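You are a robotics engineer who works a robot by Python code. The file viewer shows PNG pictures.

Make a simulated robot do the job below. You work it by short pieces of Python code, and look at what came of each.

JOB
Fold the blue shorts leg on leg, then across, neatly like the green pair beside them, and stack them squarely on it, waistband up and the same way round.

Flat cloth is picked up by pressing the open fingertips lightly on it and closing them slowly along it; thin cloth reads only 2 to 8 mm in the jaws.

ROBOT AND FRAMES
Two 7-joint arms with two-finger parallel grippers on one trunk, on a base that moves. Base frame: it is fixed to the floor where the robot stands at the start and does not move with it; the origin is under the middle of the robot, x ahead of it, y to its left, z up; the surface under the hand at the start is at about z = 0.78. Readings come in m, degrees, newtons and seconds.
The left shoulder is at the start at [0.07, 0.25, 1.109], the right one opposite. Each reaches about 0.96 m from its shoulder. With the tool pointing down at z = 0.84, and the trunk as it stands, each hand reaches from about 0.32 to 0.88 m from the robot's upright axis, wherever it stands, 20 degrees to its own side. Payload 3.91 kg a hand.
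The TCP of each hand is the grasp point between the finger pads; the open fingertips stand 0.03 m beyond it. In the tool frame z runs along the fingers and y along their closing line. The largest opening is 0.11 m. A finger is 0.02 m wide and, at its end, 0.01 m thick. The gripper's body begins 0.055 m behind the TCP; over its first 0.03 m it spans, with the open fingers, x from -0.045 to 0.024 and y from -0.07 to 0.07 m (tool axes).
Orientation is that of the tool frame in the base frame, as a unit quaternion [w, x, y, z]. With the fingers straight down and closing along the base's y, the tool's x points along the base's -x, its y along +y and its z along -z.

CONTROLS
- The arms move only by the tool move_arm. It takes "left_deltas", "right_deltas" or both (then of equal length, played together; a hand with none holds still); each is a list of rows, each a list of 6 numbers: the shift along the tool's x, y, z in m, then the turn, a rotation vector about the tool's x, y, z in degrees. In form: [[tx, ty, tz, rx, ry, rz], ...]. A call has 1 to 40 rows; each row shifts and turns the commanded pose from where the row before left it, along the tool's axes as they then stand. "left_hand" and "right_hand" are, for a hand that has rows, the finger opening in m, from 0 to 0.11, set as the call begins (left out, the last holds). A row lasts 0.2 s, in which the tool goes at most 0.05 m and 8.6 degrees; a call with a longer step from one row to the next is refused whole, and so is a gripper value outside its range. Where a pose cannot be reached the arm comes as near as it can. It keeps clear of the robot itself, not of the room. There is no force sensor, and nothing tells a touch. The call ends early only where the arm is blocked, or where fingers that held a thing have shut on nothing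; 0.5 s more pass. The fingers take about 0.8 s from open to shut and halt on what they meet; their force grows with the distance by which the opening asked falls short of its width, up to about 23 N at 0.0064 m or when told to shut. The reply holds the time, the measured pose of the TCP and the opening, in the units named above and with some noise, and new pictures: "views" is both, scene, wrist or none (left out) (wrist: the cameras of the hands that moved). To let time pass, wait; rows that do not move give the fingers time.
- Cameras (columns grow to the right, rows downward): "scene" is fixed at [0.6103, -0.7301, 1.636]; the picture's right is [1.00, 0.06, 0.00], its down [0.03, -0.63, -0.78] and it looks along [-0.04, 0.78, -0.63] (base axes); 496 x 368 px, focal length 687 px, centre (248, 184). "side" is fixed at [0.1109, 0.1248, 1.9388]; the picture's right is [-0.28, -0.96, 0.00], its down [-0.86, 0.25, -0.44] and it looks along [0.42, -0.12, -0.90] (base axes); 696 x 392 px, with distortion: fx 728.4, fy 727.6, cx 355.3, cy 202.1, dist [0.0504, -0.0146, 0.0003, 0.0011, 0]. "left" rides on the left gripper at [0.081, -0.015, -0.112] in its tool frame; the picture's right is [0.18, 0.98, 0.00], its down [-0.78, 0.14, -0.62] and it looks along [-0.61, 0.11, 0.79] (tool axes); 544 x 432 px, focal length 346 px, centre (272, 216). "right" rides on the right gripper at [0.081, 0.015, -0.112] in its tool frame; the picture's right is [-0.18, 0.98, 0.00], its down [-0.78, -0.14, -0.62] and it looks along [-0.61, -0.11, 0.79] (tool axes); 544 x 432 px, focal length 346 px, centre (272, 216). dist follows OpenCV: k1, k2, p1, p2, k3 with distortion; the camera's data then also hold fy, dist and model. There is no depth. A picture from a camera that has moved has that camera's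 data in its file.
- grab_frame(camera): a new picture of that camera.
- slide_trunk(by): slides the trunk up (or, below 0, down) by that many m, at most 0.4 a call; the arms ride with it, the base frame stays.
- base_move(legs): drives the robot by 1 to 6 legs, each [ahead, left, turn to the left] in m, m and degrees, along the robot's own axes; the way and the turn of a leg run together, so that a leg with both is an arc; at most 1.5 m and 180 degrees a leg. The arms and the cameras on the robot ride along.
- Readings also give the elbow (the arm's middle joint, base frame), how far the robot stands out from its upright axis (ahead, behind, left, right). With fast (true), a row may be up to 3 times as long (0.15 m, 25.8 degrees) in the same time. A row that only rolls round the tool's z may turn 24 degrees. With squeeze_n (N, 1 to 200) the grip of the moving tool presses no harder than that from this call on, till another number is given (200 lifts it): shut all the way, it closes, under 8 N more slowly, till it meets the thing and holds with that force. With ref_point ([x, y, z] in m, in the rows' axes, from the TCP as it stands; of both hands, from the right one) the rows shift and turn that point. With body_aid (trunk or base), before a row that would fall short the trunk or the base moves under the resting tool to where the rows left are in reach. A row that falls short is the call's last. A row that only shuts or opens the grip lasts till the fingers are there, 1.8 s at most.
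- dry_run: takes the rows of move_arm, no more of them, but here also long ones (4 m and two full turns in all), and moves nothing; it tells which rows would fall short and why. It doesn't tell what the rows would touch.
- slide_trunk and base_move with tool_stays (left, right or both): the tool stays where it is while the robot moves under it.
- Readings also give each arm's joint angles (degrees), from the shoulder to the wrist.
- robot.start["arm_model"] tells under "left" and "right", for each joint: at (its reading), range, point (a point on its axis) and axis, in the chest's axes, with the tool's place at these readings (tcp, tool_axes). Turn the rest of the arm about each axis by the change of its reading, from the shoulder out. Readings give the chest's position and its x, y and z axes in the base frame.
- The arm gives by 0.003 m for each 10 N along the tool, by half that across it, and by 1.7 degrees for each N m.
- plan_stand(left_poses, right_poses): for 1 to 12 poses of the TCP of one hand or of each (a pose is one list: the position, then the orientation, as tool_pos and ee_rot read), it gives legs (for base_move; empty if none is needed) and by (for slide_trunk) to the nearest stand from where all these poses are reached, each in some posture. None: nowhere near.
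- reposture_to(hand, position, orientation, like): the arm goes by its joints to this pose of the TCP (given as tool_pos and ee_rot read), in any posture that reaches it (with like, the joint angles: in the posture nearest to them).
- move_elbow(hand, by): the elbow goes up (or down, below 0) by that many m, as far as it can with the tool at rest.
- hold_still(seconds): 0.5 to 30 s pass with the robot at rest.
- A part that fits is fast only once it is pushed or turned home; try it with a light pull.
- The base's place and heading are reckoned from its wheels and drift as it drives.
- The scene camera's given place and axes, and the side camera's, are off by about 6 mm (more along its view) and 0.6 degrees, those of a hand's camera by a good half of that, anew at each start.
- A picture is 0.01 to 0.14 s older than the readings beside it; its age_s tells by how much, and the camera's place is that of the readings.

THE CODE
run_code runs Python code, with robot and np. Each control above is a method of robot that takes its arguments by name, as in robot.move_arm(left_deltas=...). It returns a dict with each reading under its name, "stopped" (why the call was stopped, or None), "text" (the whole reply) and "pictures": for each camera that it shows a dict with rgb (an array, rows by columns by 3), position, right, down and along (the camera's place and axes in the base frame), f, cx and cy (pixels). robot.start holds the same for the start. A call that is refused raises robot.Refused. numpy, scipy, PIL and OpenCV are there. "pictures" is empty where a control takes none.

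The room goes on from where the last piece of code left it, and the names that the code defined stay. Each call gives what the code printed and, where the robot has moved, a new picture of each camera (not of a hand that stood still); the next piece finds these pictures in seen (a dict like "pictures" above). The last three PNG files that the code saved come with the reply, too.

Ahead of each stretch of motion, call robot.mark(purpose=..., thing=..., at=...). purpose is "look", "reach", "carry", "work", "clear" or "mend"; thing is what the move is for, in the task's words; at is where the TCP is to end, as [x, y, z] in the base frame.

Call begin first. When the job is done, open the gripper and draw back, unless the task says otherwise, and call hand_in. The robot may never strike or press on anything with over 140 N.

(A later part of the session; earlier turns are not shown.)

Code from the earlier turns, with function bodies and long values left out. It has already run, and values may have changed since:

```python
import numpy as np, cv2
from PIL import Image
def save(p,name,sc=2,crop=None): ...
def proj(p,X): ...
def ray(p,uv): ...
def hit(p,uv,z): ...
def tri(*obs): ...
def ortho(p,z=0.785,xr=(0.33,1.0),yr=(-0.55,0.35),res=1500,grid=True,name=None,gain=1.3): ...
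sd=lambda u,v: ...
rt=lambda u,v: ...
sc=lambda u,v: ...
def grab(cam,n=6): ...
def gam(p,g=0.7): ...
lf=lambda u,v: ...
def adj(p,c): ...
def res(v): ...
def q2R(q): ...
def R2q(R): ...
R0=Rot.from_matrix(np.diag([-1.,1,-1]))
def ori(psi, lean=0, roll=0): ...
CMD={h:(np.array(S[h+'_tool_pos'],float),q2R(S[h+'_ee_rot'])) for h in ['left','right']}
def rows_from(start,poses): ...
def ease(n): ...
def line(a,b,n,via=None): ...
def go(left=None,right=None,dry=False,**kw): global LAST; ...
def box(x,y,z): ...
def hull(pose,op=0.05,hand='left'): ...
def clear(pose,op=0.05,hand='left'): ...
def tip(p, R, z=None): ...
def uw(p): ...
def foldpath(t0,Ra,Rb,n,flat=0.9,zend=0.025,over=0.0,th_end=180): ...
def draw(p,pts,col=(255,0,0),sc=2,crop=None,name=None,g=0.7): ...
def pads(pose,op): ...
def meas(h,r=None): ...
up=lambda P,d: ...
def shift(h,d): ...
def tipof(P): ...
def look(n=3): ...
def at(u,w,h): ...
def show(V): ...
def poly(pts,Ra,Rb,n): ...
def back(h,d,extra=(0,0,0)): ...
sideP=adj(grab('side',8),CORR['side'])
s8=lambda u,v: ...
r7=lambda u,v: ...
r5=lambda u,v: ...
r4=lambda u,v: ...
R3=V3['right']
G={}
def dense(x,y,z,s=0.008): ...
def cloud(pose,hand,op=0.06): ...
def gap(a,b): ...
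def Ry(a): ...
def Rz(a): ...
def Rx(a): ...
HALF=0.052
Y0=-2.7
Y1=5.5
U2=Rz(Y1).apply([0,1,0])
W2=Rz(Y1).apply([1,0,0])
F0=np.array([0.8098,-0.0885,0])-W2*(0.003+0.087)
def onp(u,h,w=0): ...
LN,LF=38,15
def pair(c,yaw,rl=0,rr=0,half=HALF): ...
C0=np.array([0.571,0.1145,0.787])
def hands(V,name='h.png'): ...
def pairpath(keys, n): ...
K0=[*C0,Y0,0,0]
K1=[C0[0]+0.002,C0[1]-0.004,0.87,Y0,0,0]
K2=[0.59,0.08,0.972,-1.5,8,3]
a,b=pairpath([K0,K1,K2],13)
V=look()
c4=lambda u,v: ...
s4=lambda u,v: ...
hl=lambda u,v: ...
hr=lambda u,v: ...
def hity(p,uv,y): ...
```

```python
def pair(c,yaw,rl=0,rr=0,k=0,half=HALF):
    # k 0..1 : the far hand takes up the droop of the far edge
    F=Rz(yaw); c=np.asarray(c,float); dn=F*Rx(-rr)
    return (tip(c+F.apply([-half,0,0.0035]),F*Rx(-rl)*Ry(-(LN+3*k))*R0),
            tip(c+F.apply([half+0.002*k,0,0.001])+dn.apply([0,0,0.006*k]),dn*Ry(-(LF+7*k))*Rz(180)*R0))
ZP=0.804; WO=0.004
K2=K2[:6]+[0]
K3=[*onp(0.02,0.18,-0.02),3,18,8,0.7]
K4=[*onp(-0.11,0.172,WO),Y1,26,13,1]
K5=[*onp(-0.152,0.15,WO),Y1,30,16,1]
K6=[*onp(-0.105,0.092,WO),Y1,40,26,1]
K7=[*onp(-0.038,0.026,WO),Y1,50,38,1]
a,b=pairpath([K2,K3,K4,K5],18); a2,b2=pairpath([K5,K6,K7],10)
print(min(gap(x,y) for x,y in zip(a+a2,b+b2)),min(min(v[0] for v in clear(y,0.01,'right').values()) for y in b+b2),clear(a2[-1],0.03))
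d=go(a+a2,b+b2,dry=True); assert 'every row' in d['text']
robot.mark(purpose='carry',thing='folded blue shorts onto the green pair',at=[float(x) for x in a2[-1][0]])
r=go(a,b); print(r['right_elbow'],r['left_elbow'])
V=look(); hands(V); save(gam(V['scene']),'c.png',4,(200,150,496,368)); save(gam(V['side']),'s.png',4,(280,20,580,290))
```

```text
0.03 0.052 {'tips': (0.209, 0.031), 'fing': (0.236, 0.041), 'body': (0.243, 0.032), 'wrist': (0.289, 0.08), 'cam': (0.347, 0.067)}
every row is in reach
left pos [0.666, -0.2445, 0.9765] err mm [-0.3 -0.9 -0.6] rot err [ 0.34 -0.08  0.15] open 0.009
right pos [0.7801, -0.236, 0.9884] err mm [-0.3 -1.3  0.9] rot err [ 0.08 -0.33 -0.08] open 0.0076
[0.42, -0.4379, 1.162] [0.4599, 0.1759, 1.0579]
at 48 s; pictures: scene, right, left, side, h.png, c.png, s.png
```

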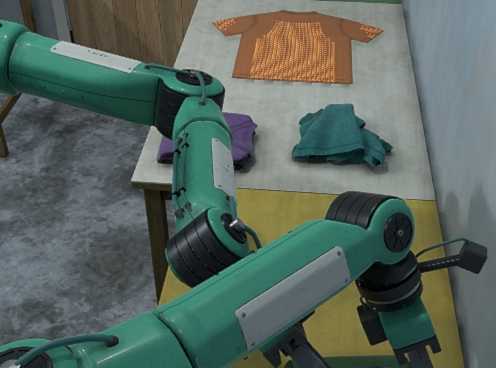

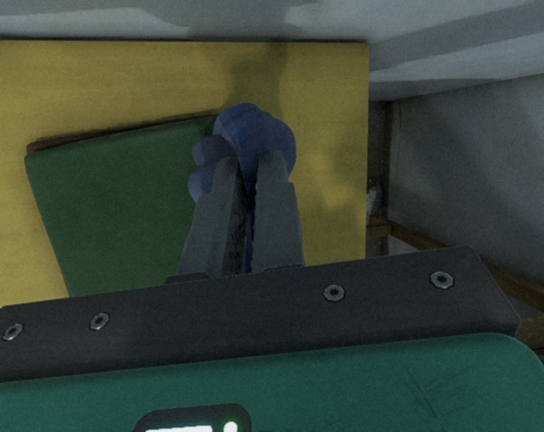

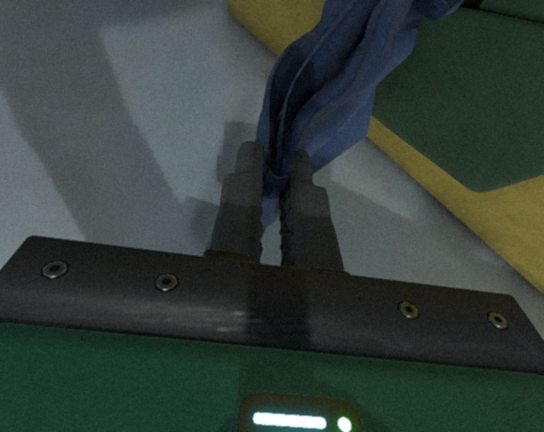

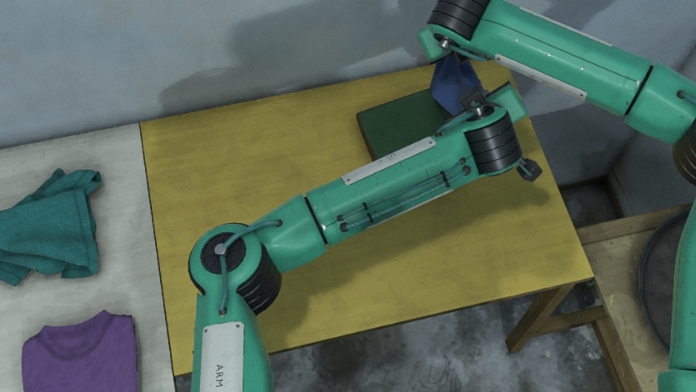

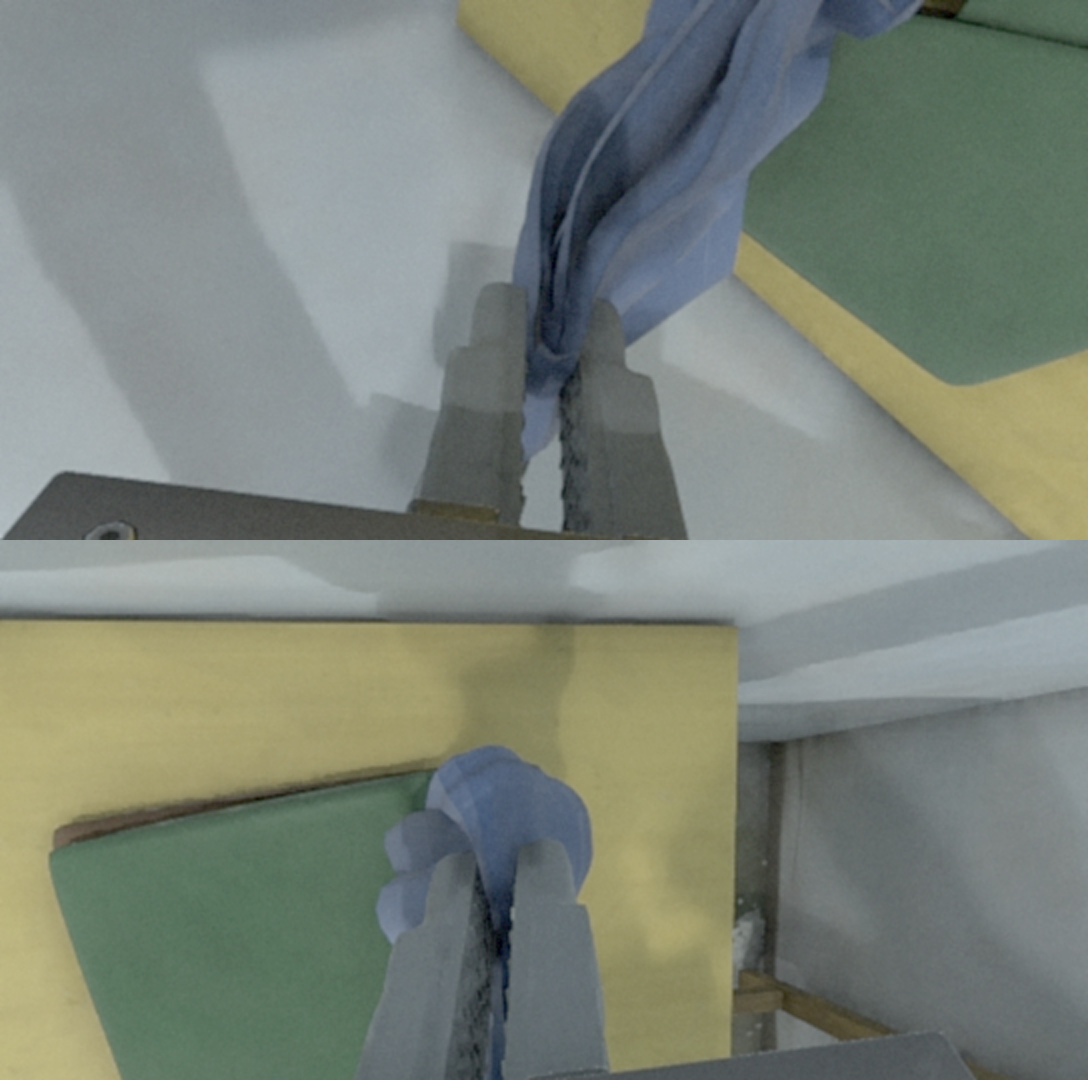

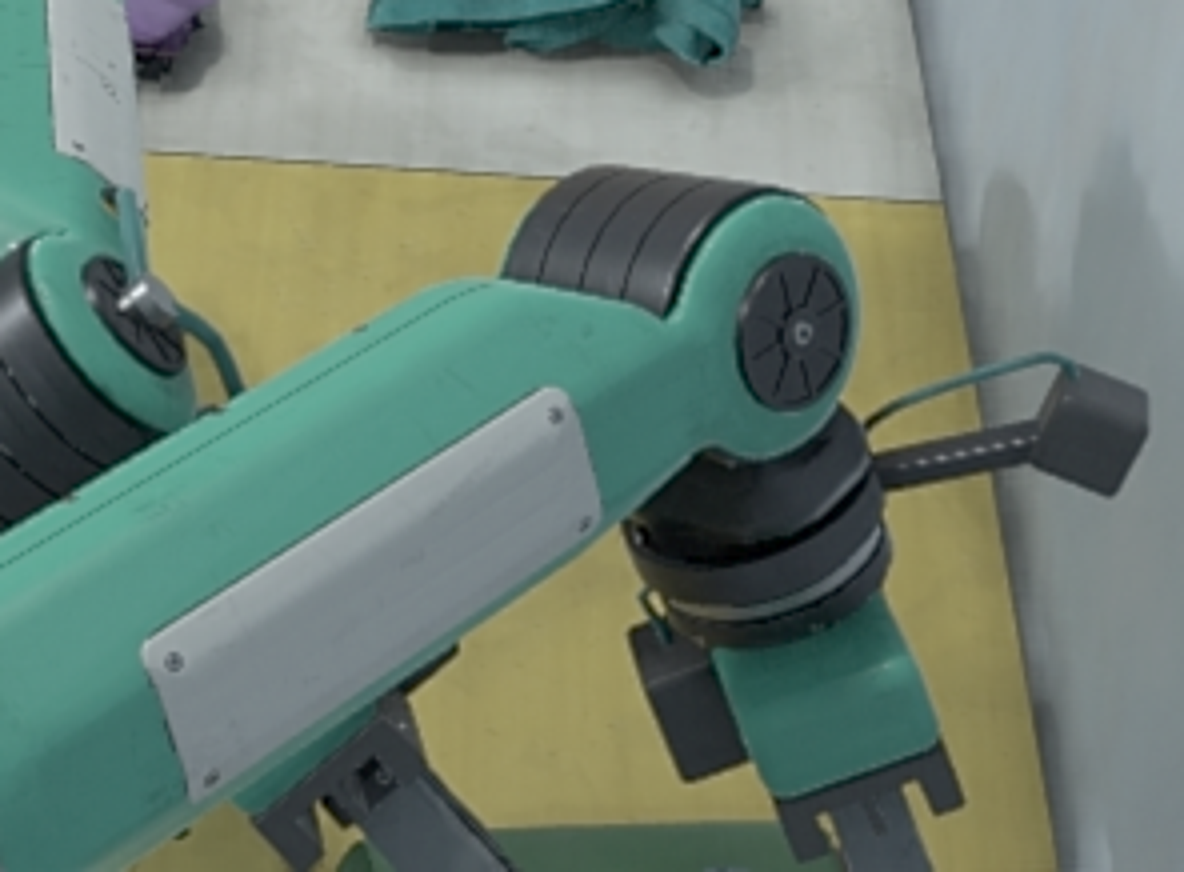

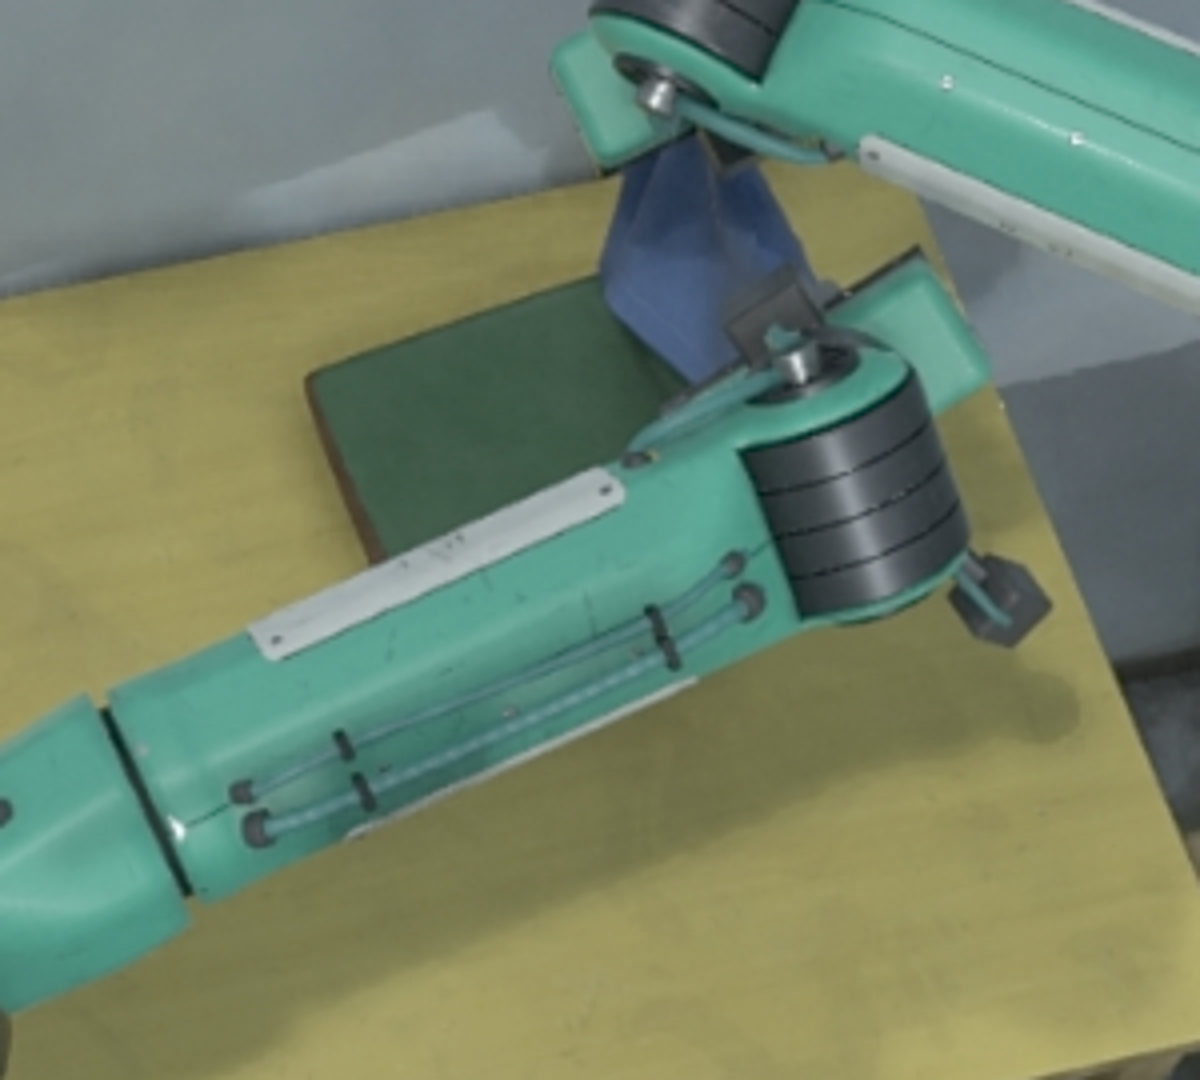

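```python
V6=V
s4=lambda u,v:np.array([280+u/4,20+v/4])-0.375
def pu(X): d=np.asarray(X)-F0; return np.array([d@U2,d@W2,X[2]-ZP]).round(3)
for o in [((V['side'],s4(607,303)),(V['left'],hl(733,275))),((V['side'],s4(607,303)),(V['left'],hl(733,275)),(V['right'],hr(380,915))),((V['left'],hl(733,275)),(V['right'],hr(390,850)))]:
    X,e=tri(*o); print(X,pu(X),e)
print('tips',pu(tipof(meas('left'))),pu(tipof(meas('right'))))
X,e=tri((V['side'],s4(316,378)),(V['left'],hl(955,385)),(V['right'],hr(52,855))); print('green fold far',X,pu(X),e)
save(gam(V['left'],0.45),'l.png',5,(240,0,480,220)); save(gam(V['right'],0.45),'r.png',6,(160,80,320,240))
```

```text
[ 0.7702 -0.2109  0.8642] [-0.118  0.039  0.06 ] [[0.1, -0.2], [0.4, -0.0]]
[ 0.7729 -0.209   0.8622] [-0.116  0.042  0.058] [[-1.5, -0.5], [1.9, 0.9], [5.6, 0.9]]
[ 0.7958 -0.2089  0.8484] [-0.119  0.065  0.044] [[-2.4, -1.7], [-3.3, 0.8]]
tips [-0.153 -0.048  0.153] [-0.152  0.058  0.158]
green fold far [ 0.8028 -0.0858  0.8117] [0.003 0.083 0.008] [[-0.8, -1.6], [3.5, 1.6], [6.3, 0.8]]
at 48 s; pictures: l.png, r.png
```

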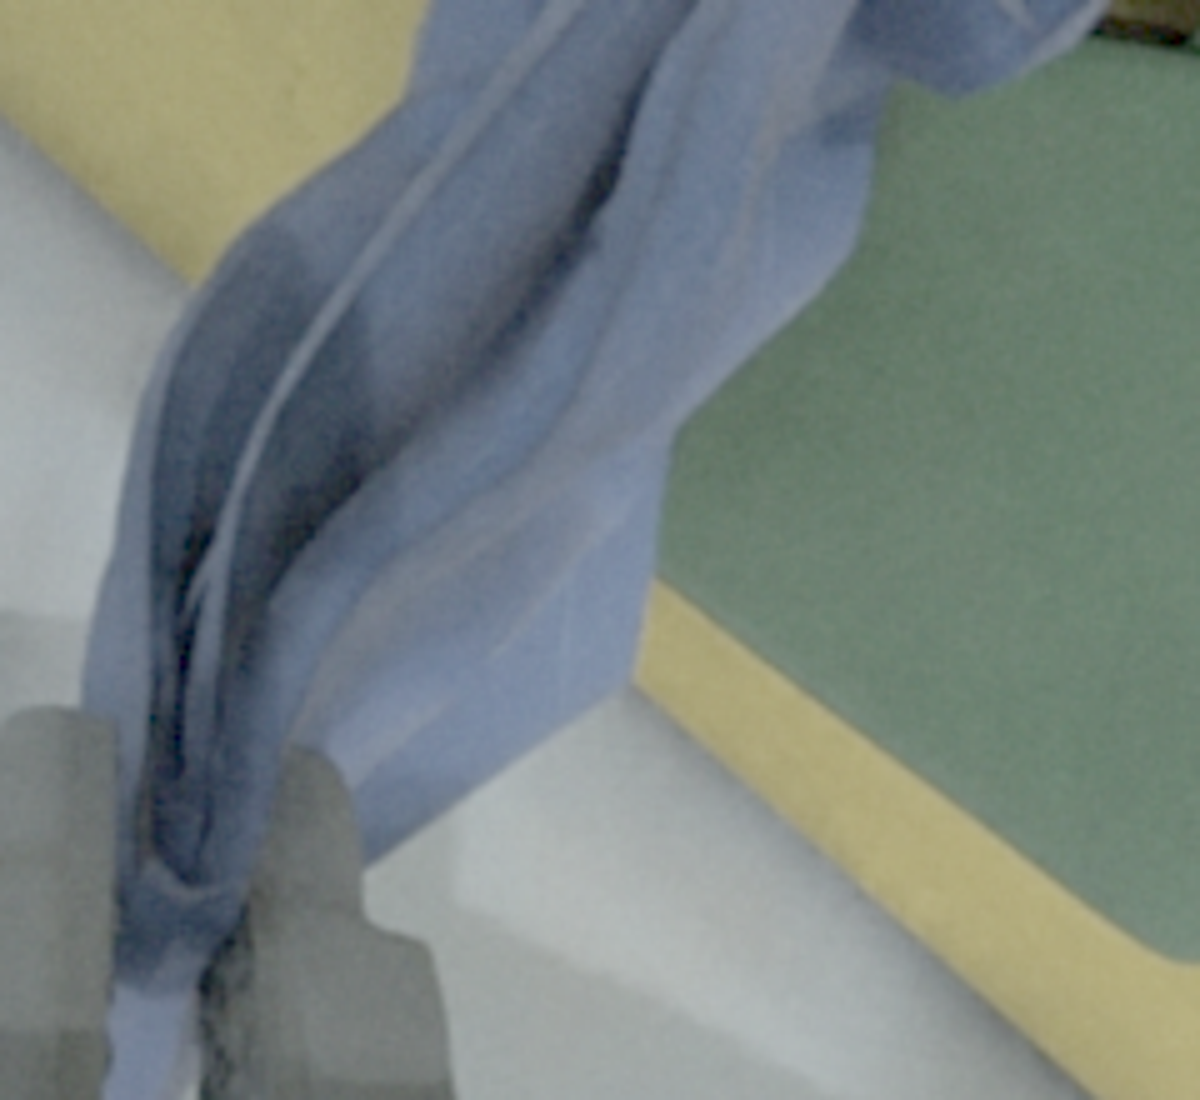

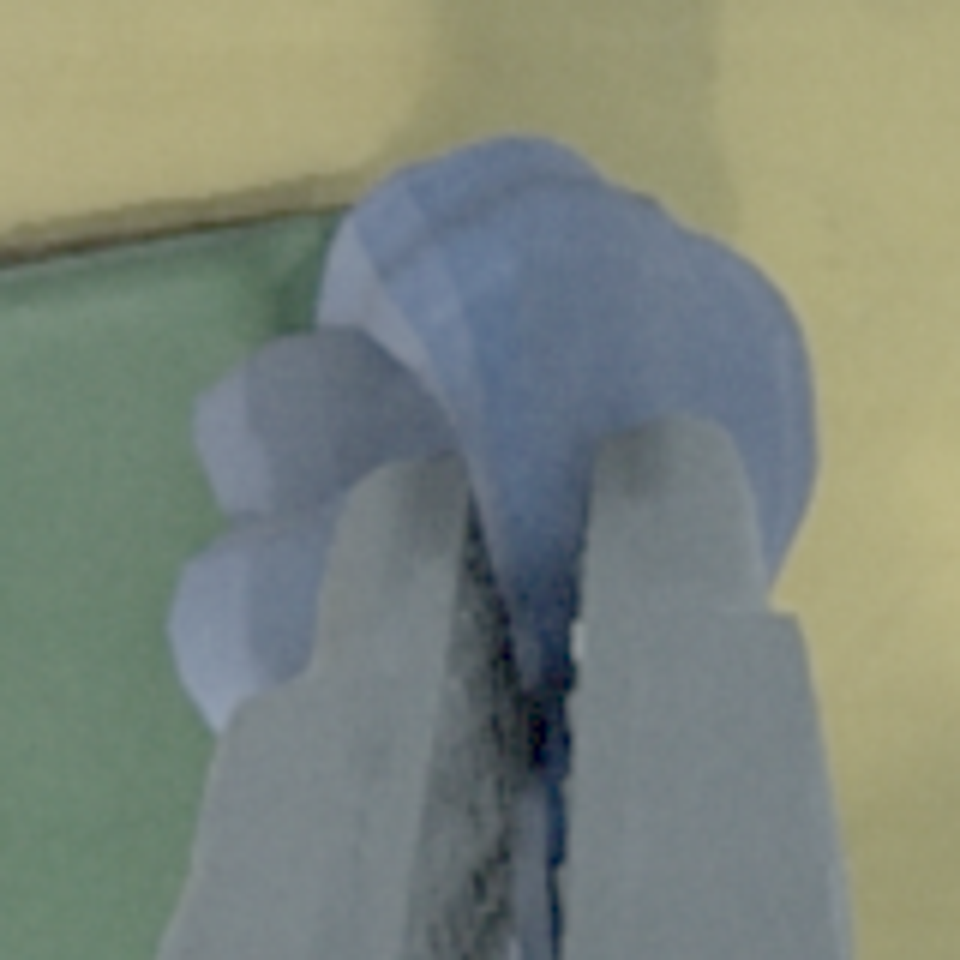

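```python
K6=[*onp(-0.166,0.102,WO-0.002),Y1,46,38,1]
a,b=pairpath([K5,K6],7)
K7=[*onp(-0.125,0.09,WO-0.002),Y1,48,40,1]; K8=[*onp(-0.04,0.028,WO-0.002),Y1,50,42,1]
a2,b2=pairpath([K6,K7,K8],10)
print(min(gap(x,y) for x,y in zip(a+a2,b+b2)))
d=go(a+a2,b+b2,dry=True); assert 'every row' in d['text']
r=go(a,b); print(r['right_elbow'],r['left_elbow'])
def hands2(V,name='h.png'):
    a=cv2.resize(gam(V['left'],0.45)[0:290],None,fx=2,fy=2,interpolation=cv2.INTER_CUBIC)
    b=cv2.resize(gam(V['right'],0.5)[0:290],None,fx=2,fy=2,interpolation=cv2.INTER_CUBIC)
    Image.fromarray(np.vstack([a,b])).save(name)
V=look(); hands2(V); save(gam(V['side']),'s.png',5,(320,20,540,230))
```

```text
0.03
every row is in reach
left pos [0.6649, -0.2528, 0.9254] err mm [-0.3  0.   0.2] rot err [ 0.29  0.11 -0.07] open 0.009
right pos [0.7783, -0.2381, 0.9348] err mm [-0.4 -0.8  1.2] rot err [-0.02 -0.01 -0.2 ] open 0.0072
[0.4399, -0.3969, 1.1529] [0.4501, 0.2, 0.993]
at 52 s; pictures: scene, right, left, side, h.png, s.png
```

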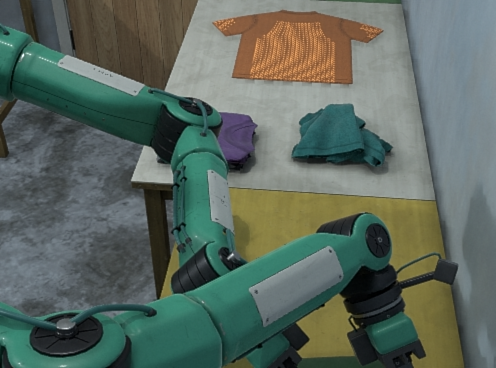

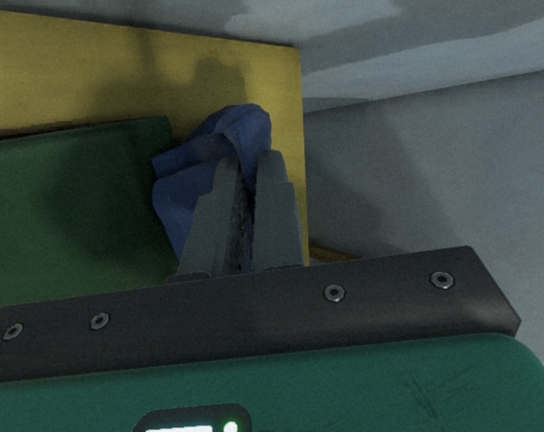

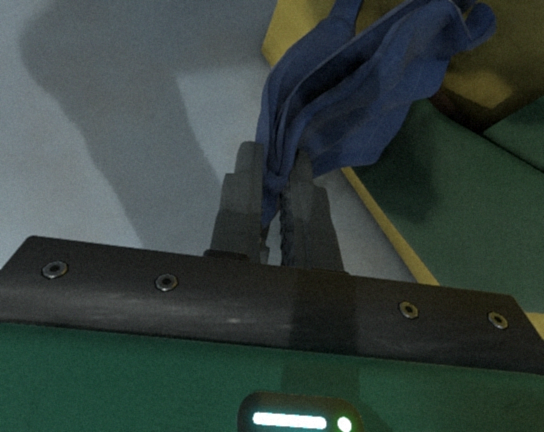

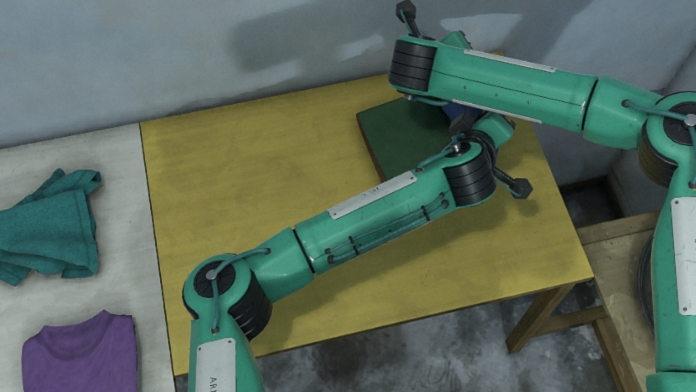

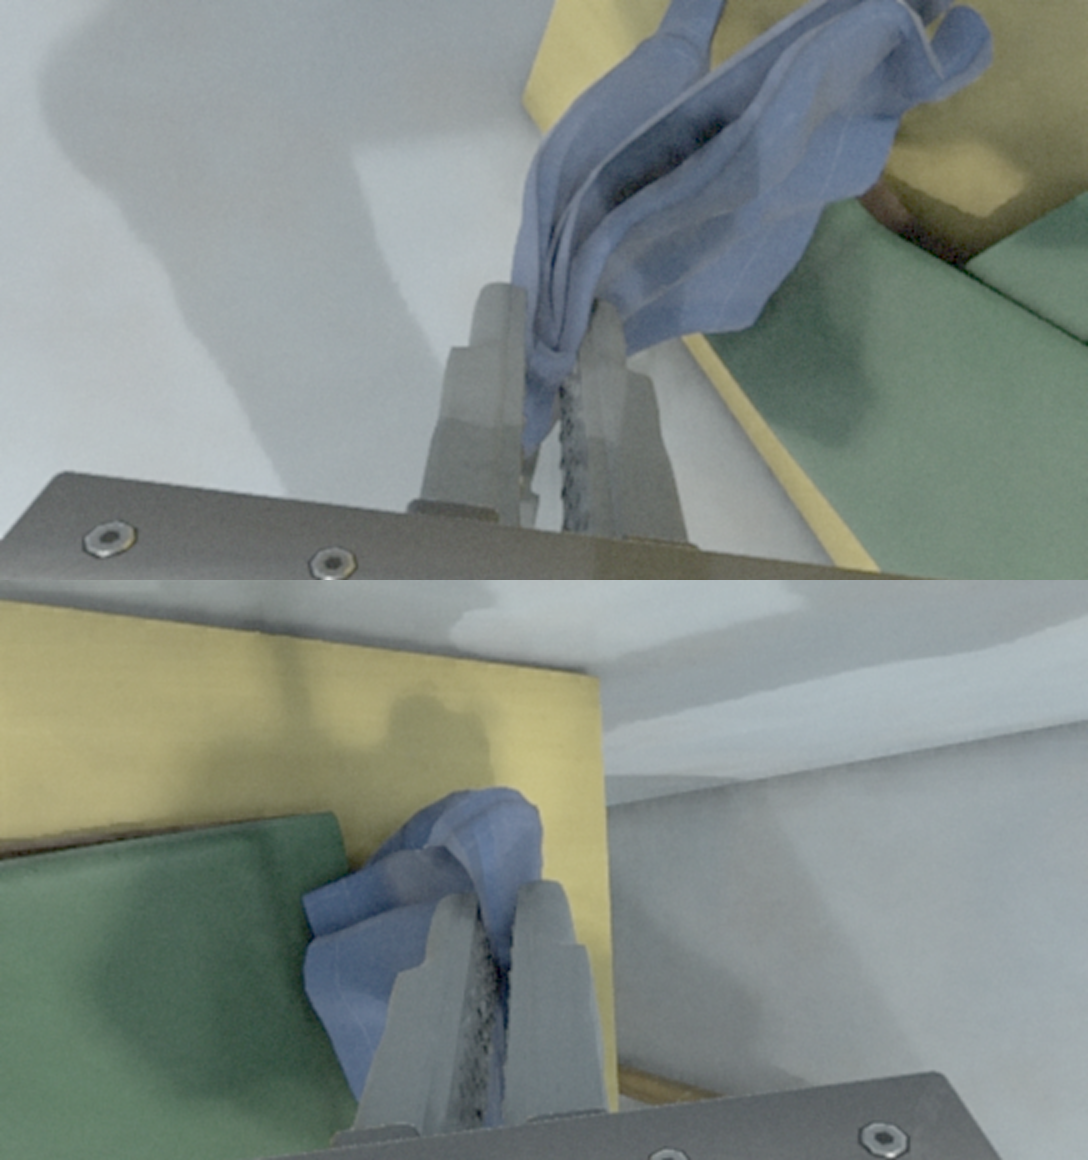

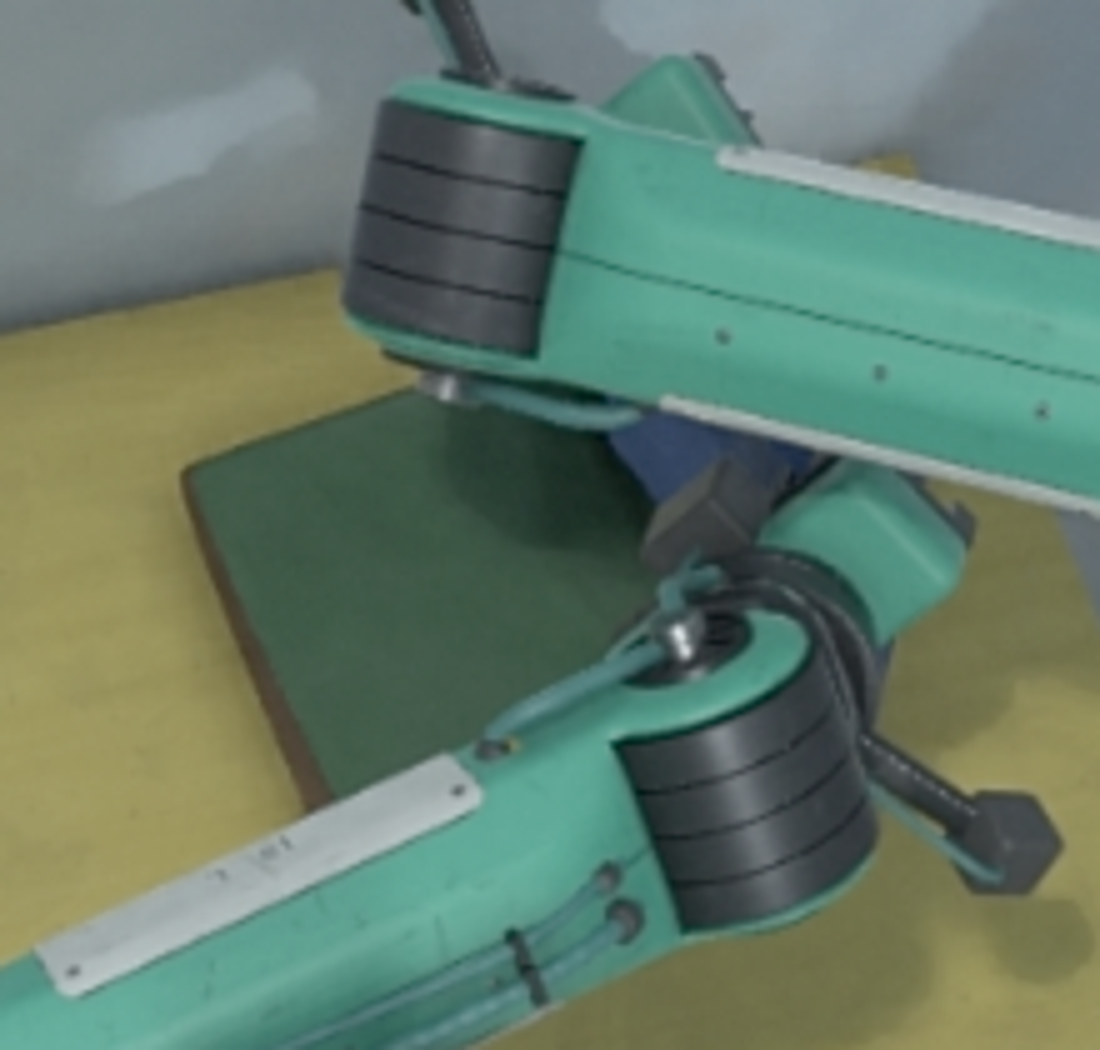

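```python
hr=lambda u,v:np.array([u/2,(v-580)/2])-0.25
s5=lambda u,v:np.array([320+u/5,20+v/5])-0.4
X,e=tri((V['side'],s5(607,432)),(V['left'],hl(752,325))); print(pu(X),e)
K7=[*onp(-0.138,0.086,WO-0.002),Y1,48,40,1]; K8=[*onp(-0.088,0.064,WO-0.002),Y1,49,41,1]
a,b=pairpath([K6,K7,K8],8)
r=go(a,b)
V=look(); hands2(V); save(gam(V['side']),'s.png',5,(320,20,540,230))
```

```text
[-0.141  0.038  0.013] [[-0.4, 0.4], [-1.4, -0.4]]
left pos [0.6573, -0.1739, 0.8869] err mm [-0.4  0.5  0.5] rot err [0.03 0.17 0.07] open 0.009
right pos [0.7707, -0.1591, 0.8961] err mm [-0.4 -0.8  1.6] rot err [ 0.24 -0.33  0.07] open 0.0068
at 54 s; pictures: scene, right, left, side, h.png, s.png
```

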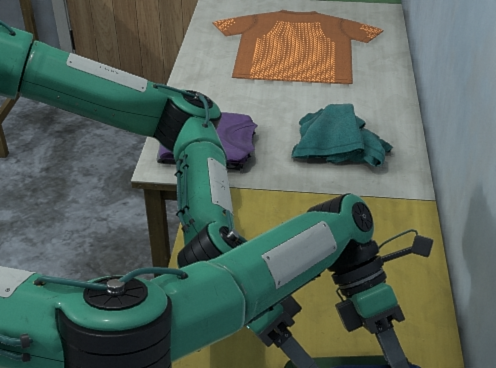

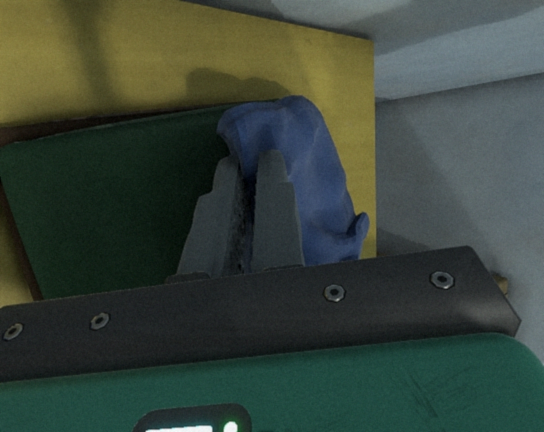

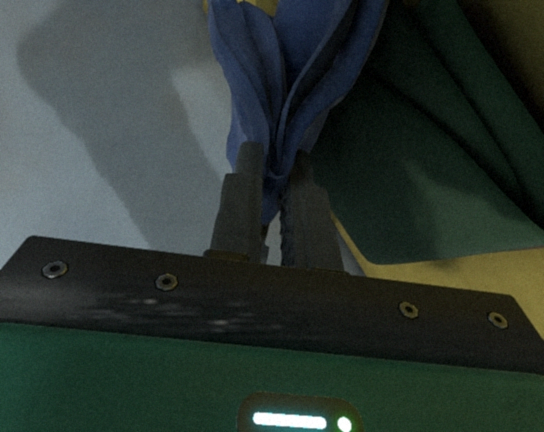

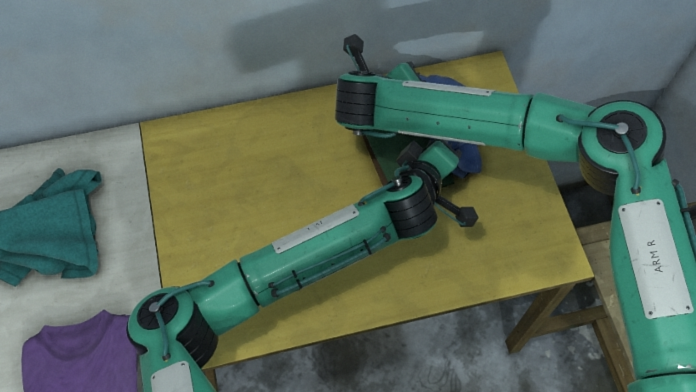

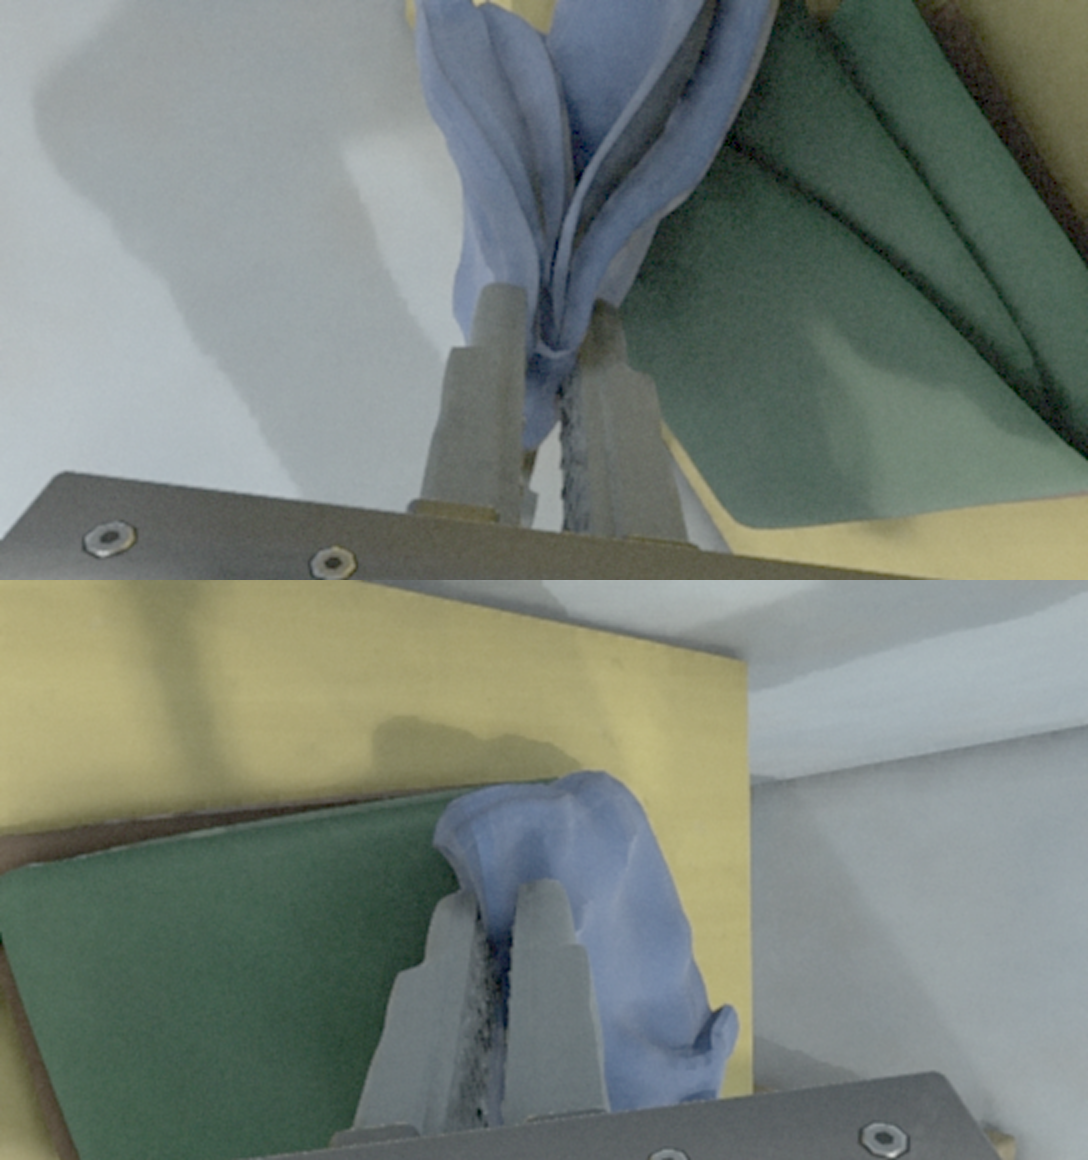

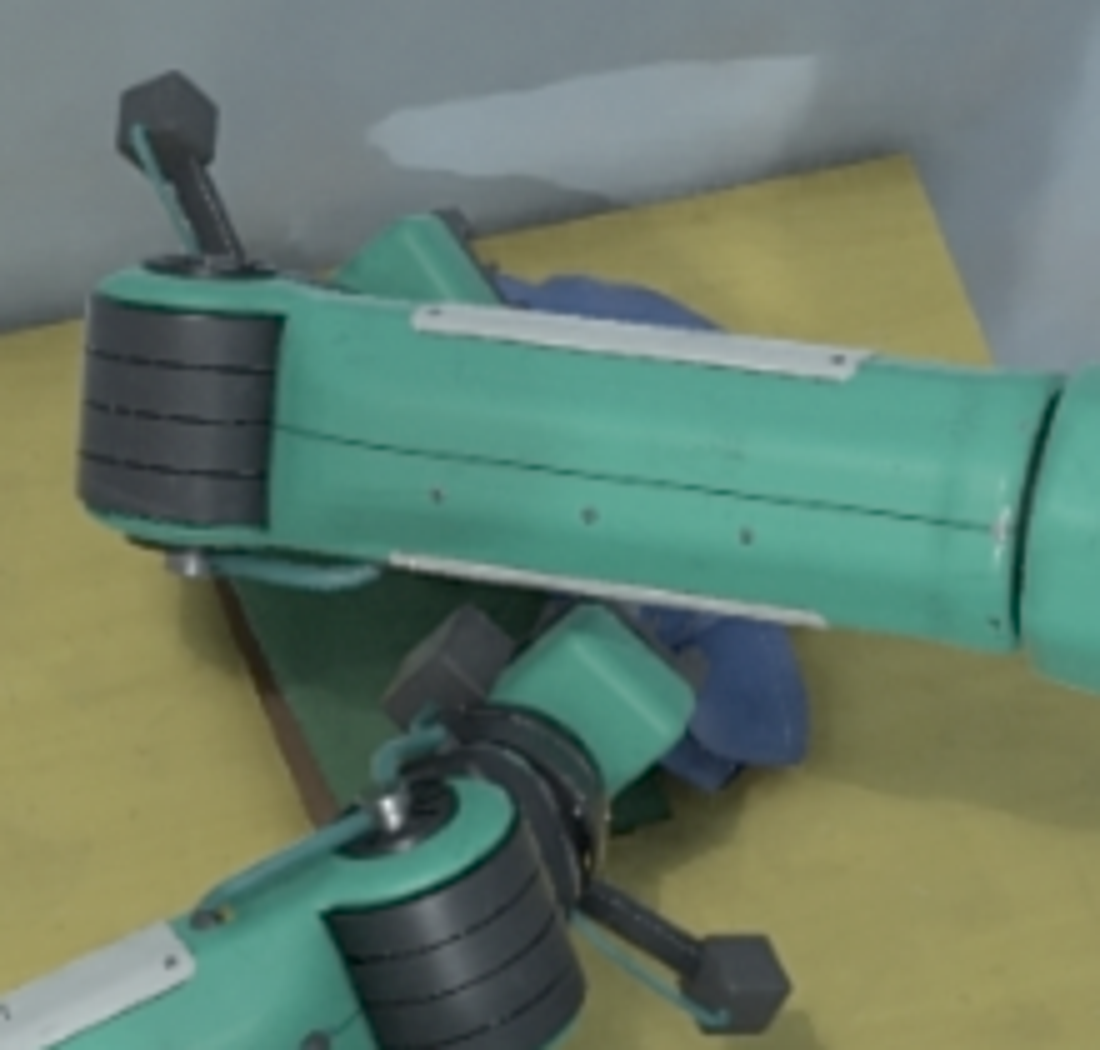

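```python
K9=[*onp(-0.06,0.043,WO-0.002),Y1,50,42,1];K10=[*onp(-0.036,0.028,WO-0.002),Y1,50,43,1]
a,b=pairpath([K8,K9,K10],7)
r=go(a,b)
V=look(); hands2(V); save(gam(V['side']),'s.png',5,(320,20,540,230)); save(gam(V['scene']),'c.png',5,(240,260,460,368))
```

```text
left pos [0.6524, -0.1224, 0.8497] err mm [-0.2 -0.  -0.4] rot err [0.38 0.09 0.04] open 0.009
right pos [0.7652, -0.1056, 0.8597] err mm [-0.8  0.1  2. ] rot err [ 0.28 -0.06 -0.13] open 0.0068
at 57 s; pictures: scene, right, left, side, h.png, s.png, c.png
```

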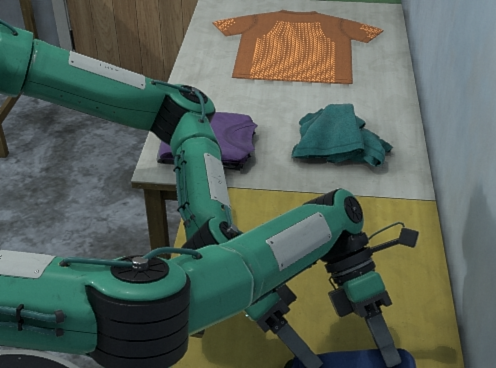

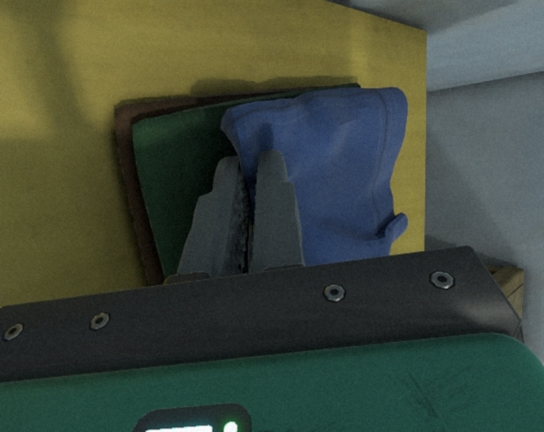

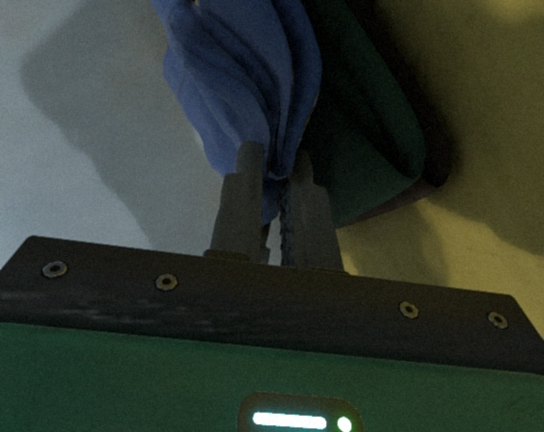

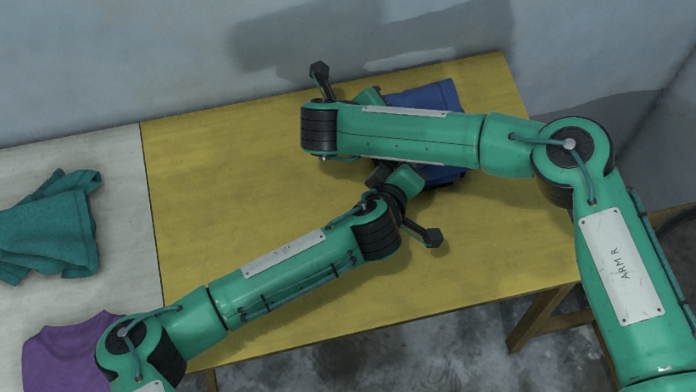

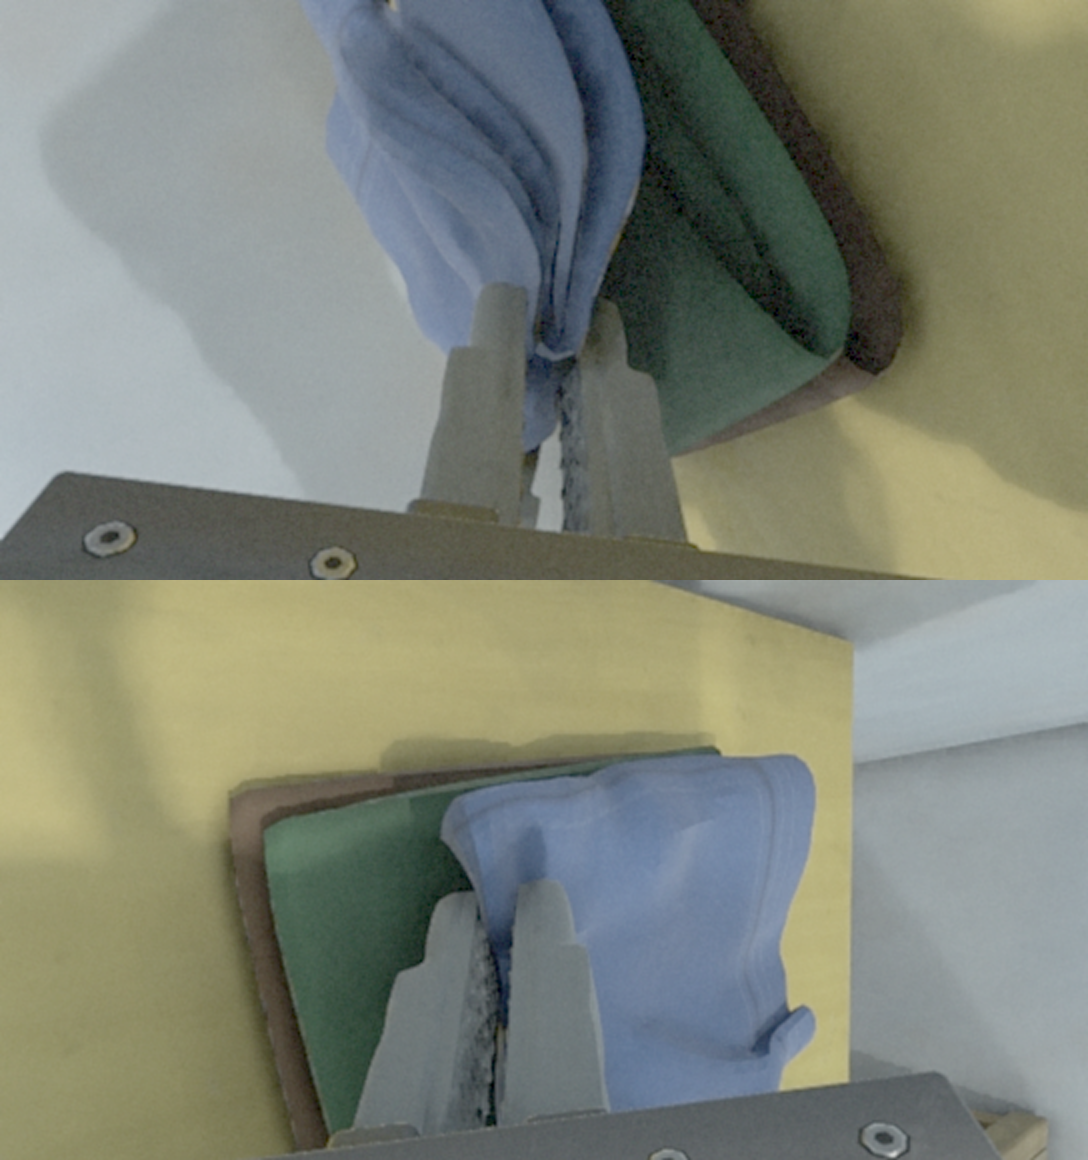

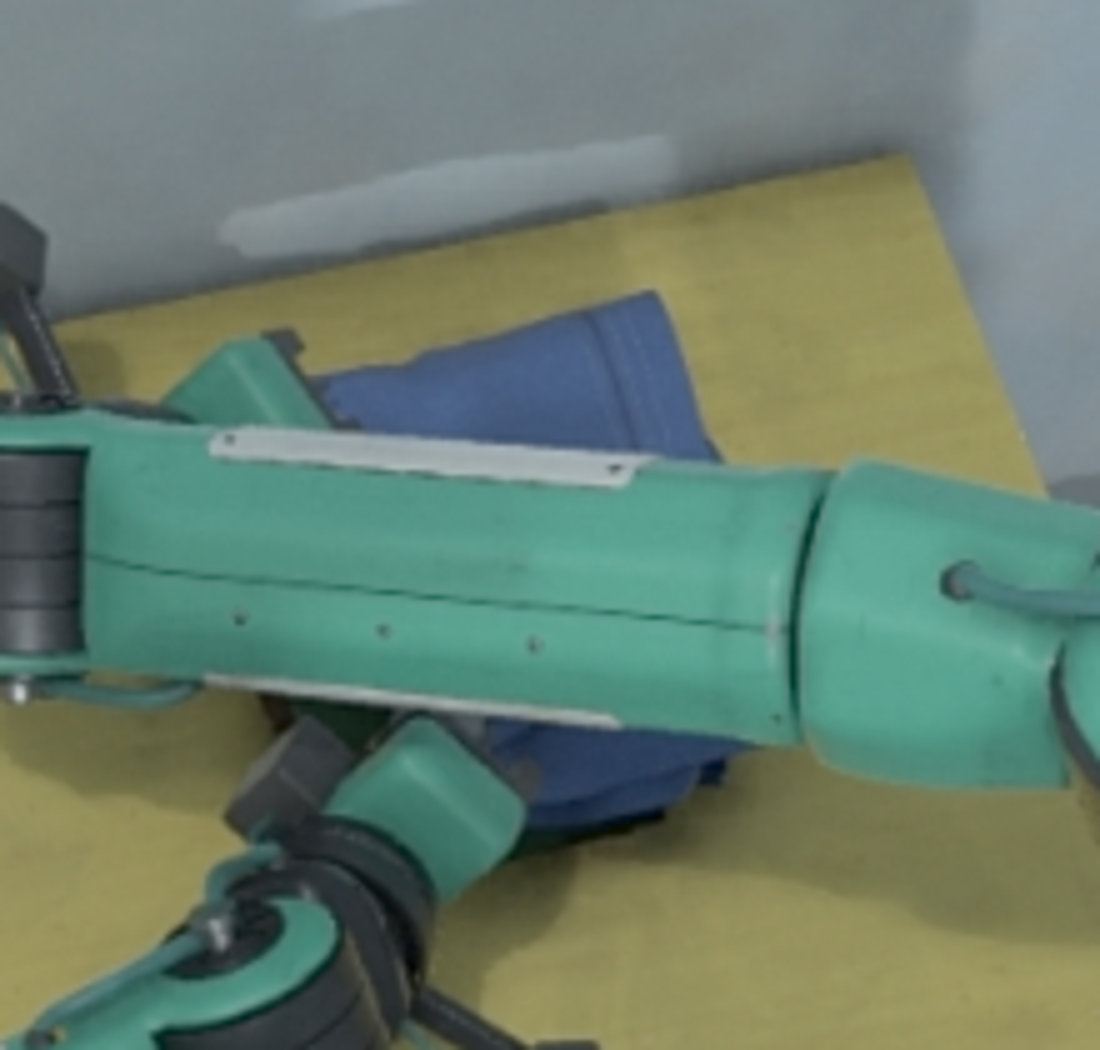

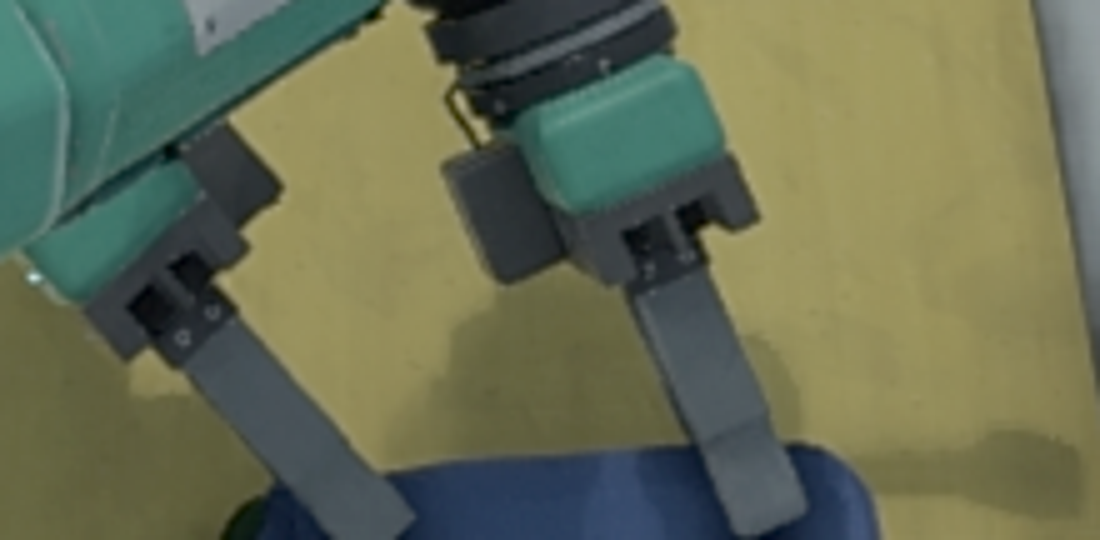

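```python
V7=V
def T(n,*o):
    X,e=tri(*o); print(n,X,pu(X),e); return X
T('blue waist far',(V['side'],s5(655,292)),(V['right'],hr(803,760)))
T('blue band far',(V['side'],s5(585,312)),(V['right'],hr(757,758)))
T('green waist far',(sideP,s8(792,117)),(V['right'],hr(718,748)))
T('green fold far',(sideP,s8(105,355)),(V['right'],hr(266,830)))
T('brown fold far',(sideP,s8(88,358)),(V['right'],hr(229,797)))
T('green fold near',(sideP,s8(390,972)),(V['left'],hl(828,358)))
T('green fold near',(sideP,s8(390,972)),(V['left'],hl(828,358)),(R3,r5(187,657)))
print('tips',pu(tipof(meas('left'))),pu(tipof(meas('right'))))
for z in (0.81,0.82): print('hem near',pu(hit(V['side'],s5(722,782),z)),pu(hit(V['side'],s5(690,790),z)),pu(hit(V['side'],s5(550,830),z)))
for k,v_ in G.items(): print(k,pu(v_[0]))
draw(V['right'],[onp(0,0,w) for w in (0.09,0.06,0.03,0,-0.03)]+[onp(u,0,0.09) for u in (-0.06,-0.12,-0.175)]+pads(meas('right'),0.007),name='r.png',g=0.5)
draw(V['left'],[onp(0,0,w) for w in (0.09,0.03,-0.03,-0.084)]+pads(meas('left'),0.009),name='l.png',g=0.45);
```

```text
blue waist far [ 0.8206 -0.2692  0.8218] [-0.181  0.083  0.018] [[-0.1, 1.1], [1.8, -2.4]]
blue band far [ 0.8205 -0.242   0.8209] [-0.154  0.086  0.017] [[-0.1, 0.7], [1.2, -1.7]]
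green waist far [ 0.8308 -0.2627  0.7898] [-0.175  0.094 -0.014] [[-0.2, 1.3], [2.0, -2.7]]
green fold far [ 0.8055 -0.0838  0.8007] [ 0.005  0.086 -0.003] [[-1.4, 0.9], [6.7, -2.0]]
brown fold far [ 0.8149 -0.0818  0.7858] [ 0.006  0.096 -0.018] [[-1.8, 1.0], [8.1, -1.8]]
green fold near [ 0.635  -0.1022  0.8054] [ 0.003 -0.085  0.001] [[-0.1, 0.1], [-0.4, -0.2]]
green fold near [ 0.6356 -0.1023  0.8015] [ 0.003 -0.085 -0.003] [[-0.2, 0.7], [6.0, -5.1], [5.2, -0.4]]
tips [-0.036 -0.05   0.031] [-0.032  0.055  0.035]
hem near [-0.123 -0.105  0.006] [-0.111 -0.103  0.006] [-0.059 -0.1    0.006]
hem near [-0.119 -0.109  0.016] [-0.107 -0.108  0.016] [-0.056 -0.105  0.016]
waist_far [-0.176  0.091 -0.008]
waist_near [-0.172 -0.026 -0.006]
band_far [-0.148  0.09  -0.007]
band_near [-0.147 -0.029 -0.009]
fold_far [ 0.     0.09  -0.008]
fold_near [ 0.001 -0.084 -0.008]
hem_up [-0.123 -0.084 -0.016]
hem_low [-0.109 -0.101 -0.018]
brown_fold_near [ 0.004 -0.067 -0.029]
at 57 s; pictures: r.png, l.png
```

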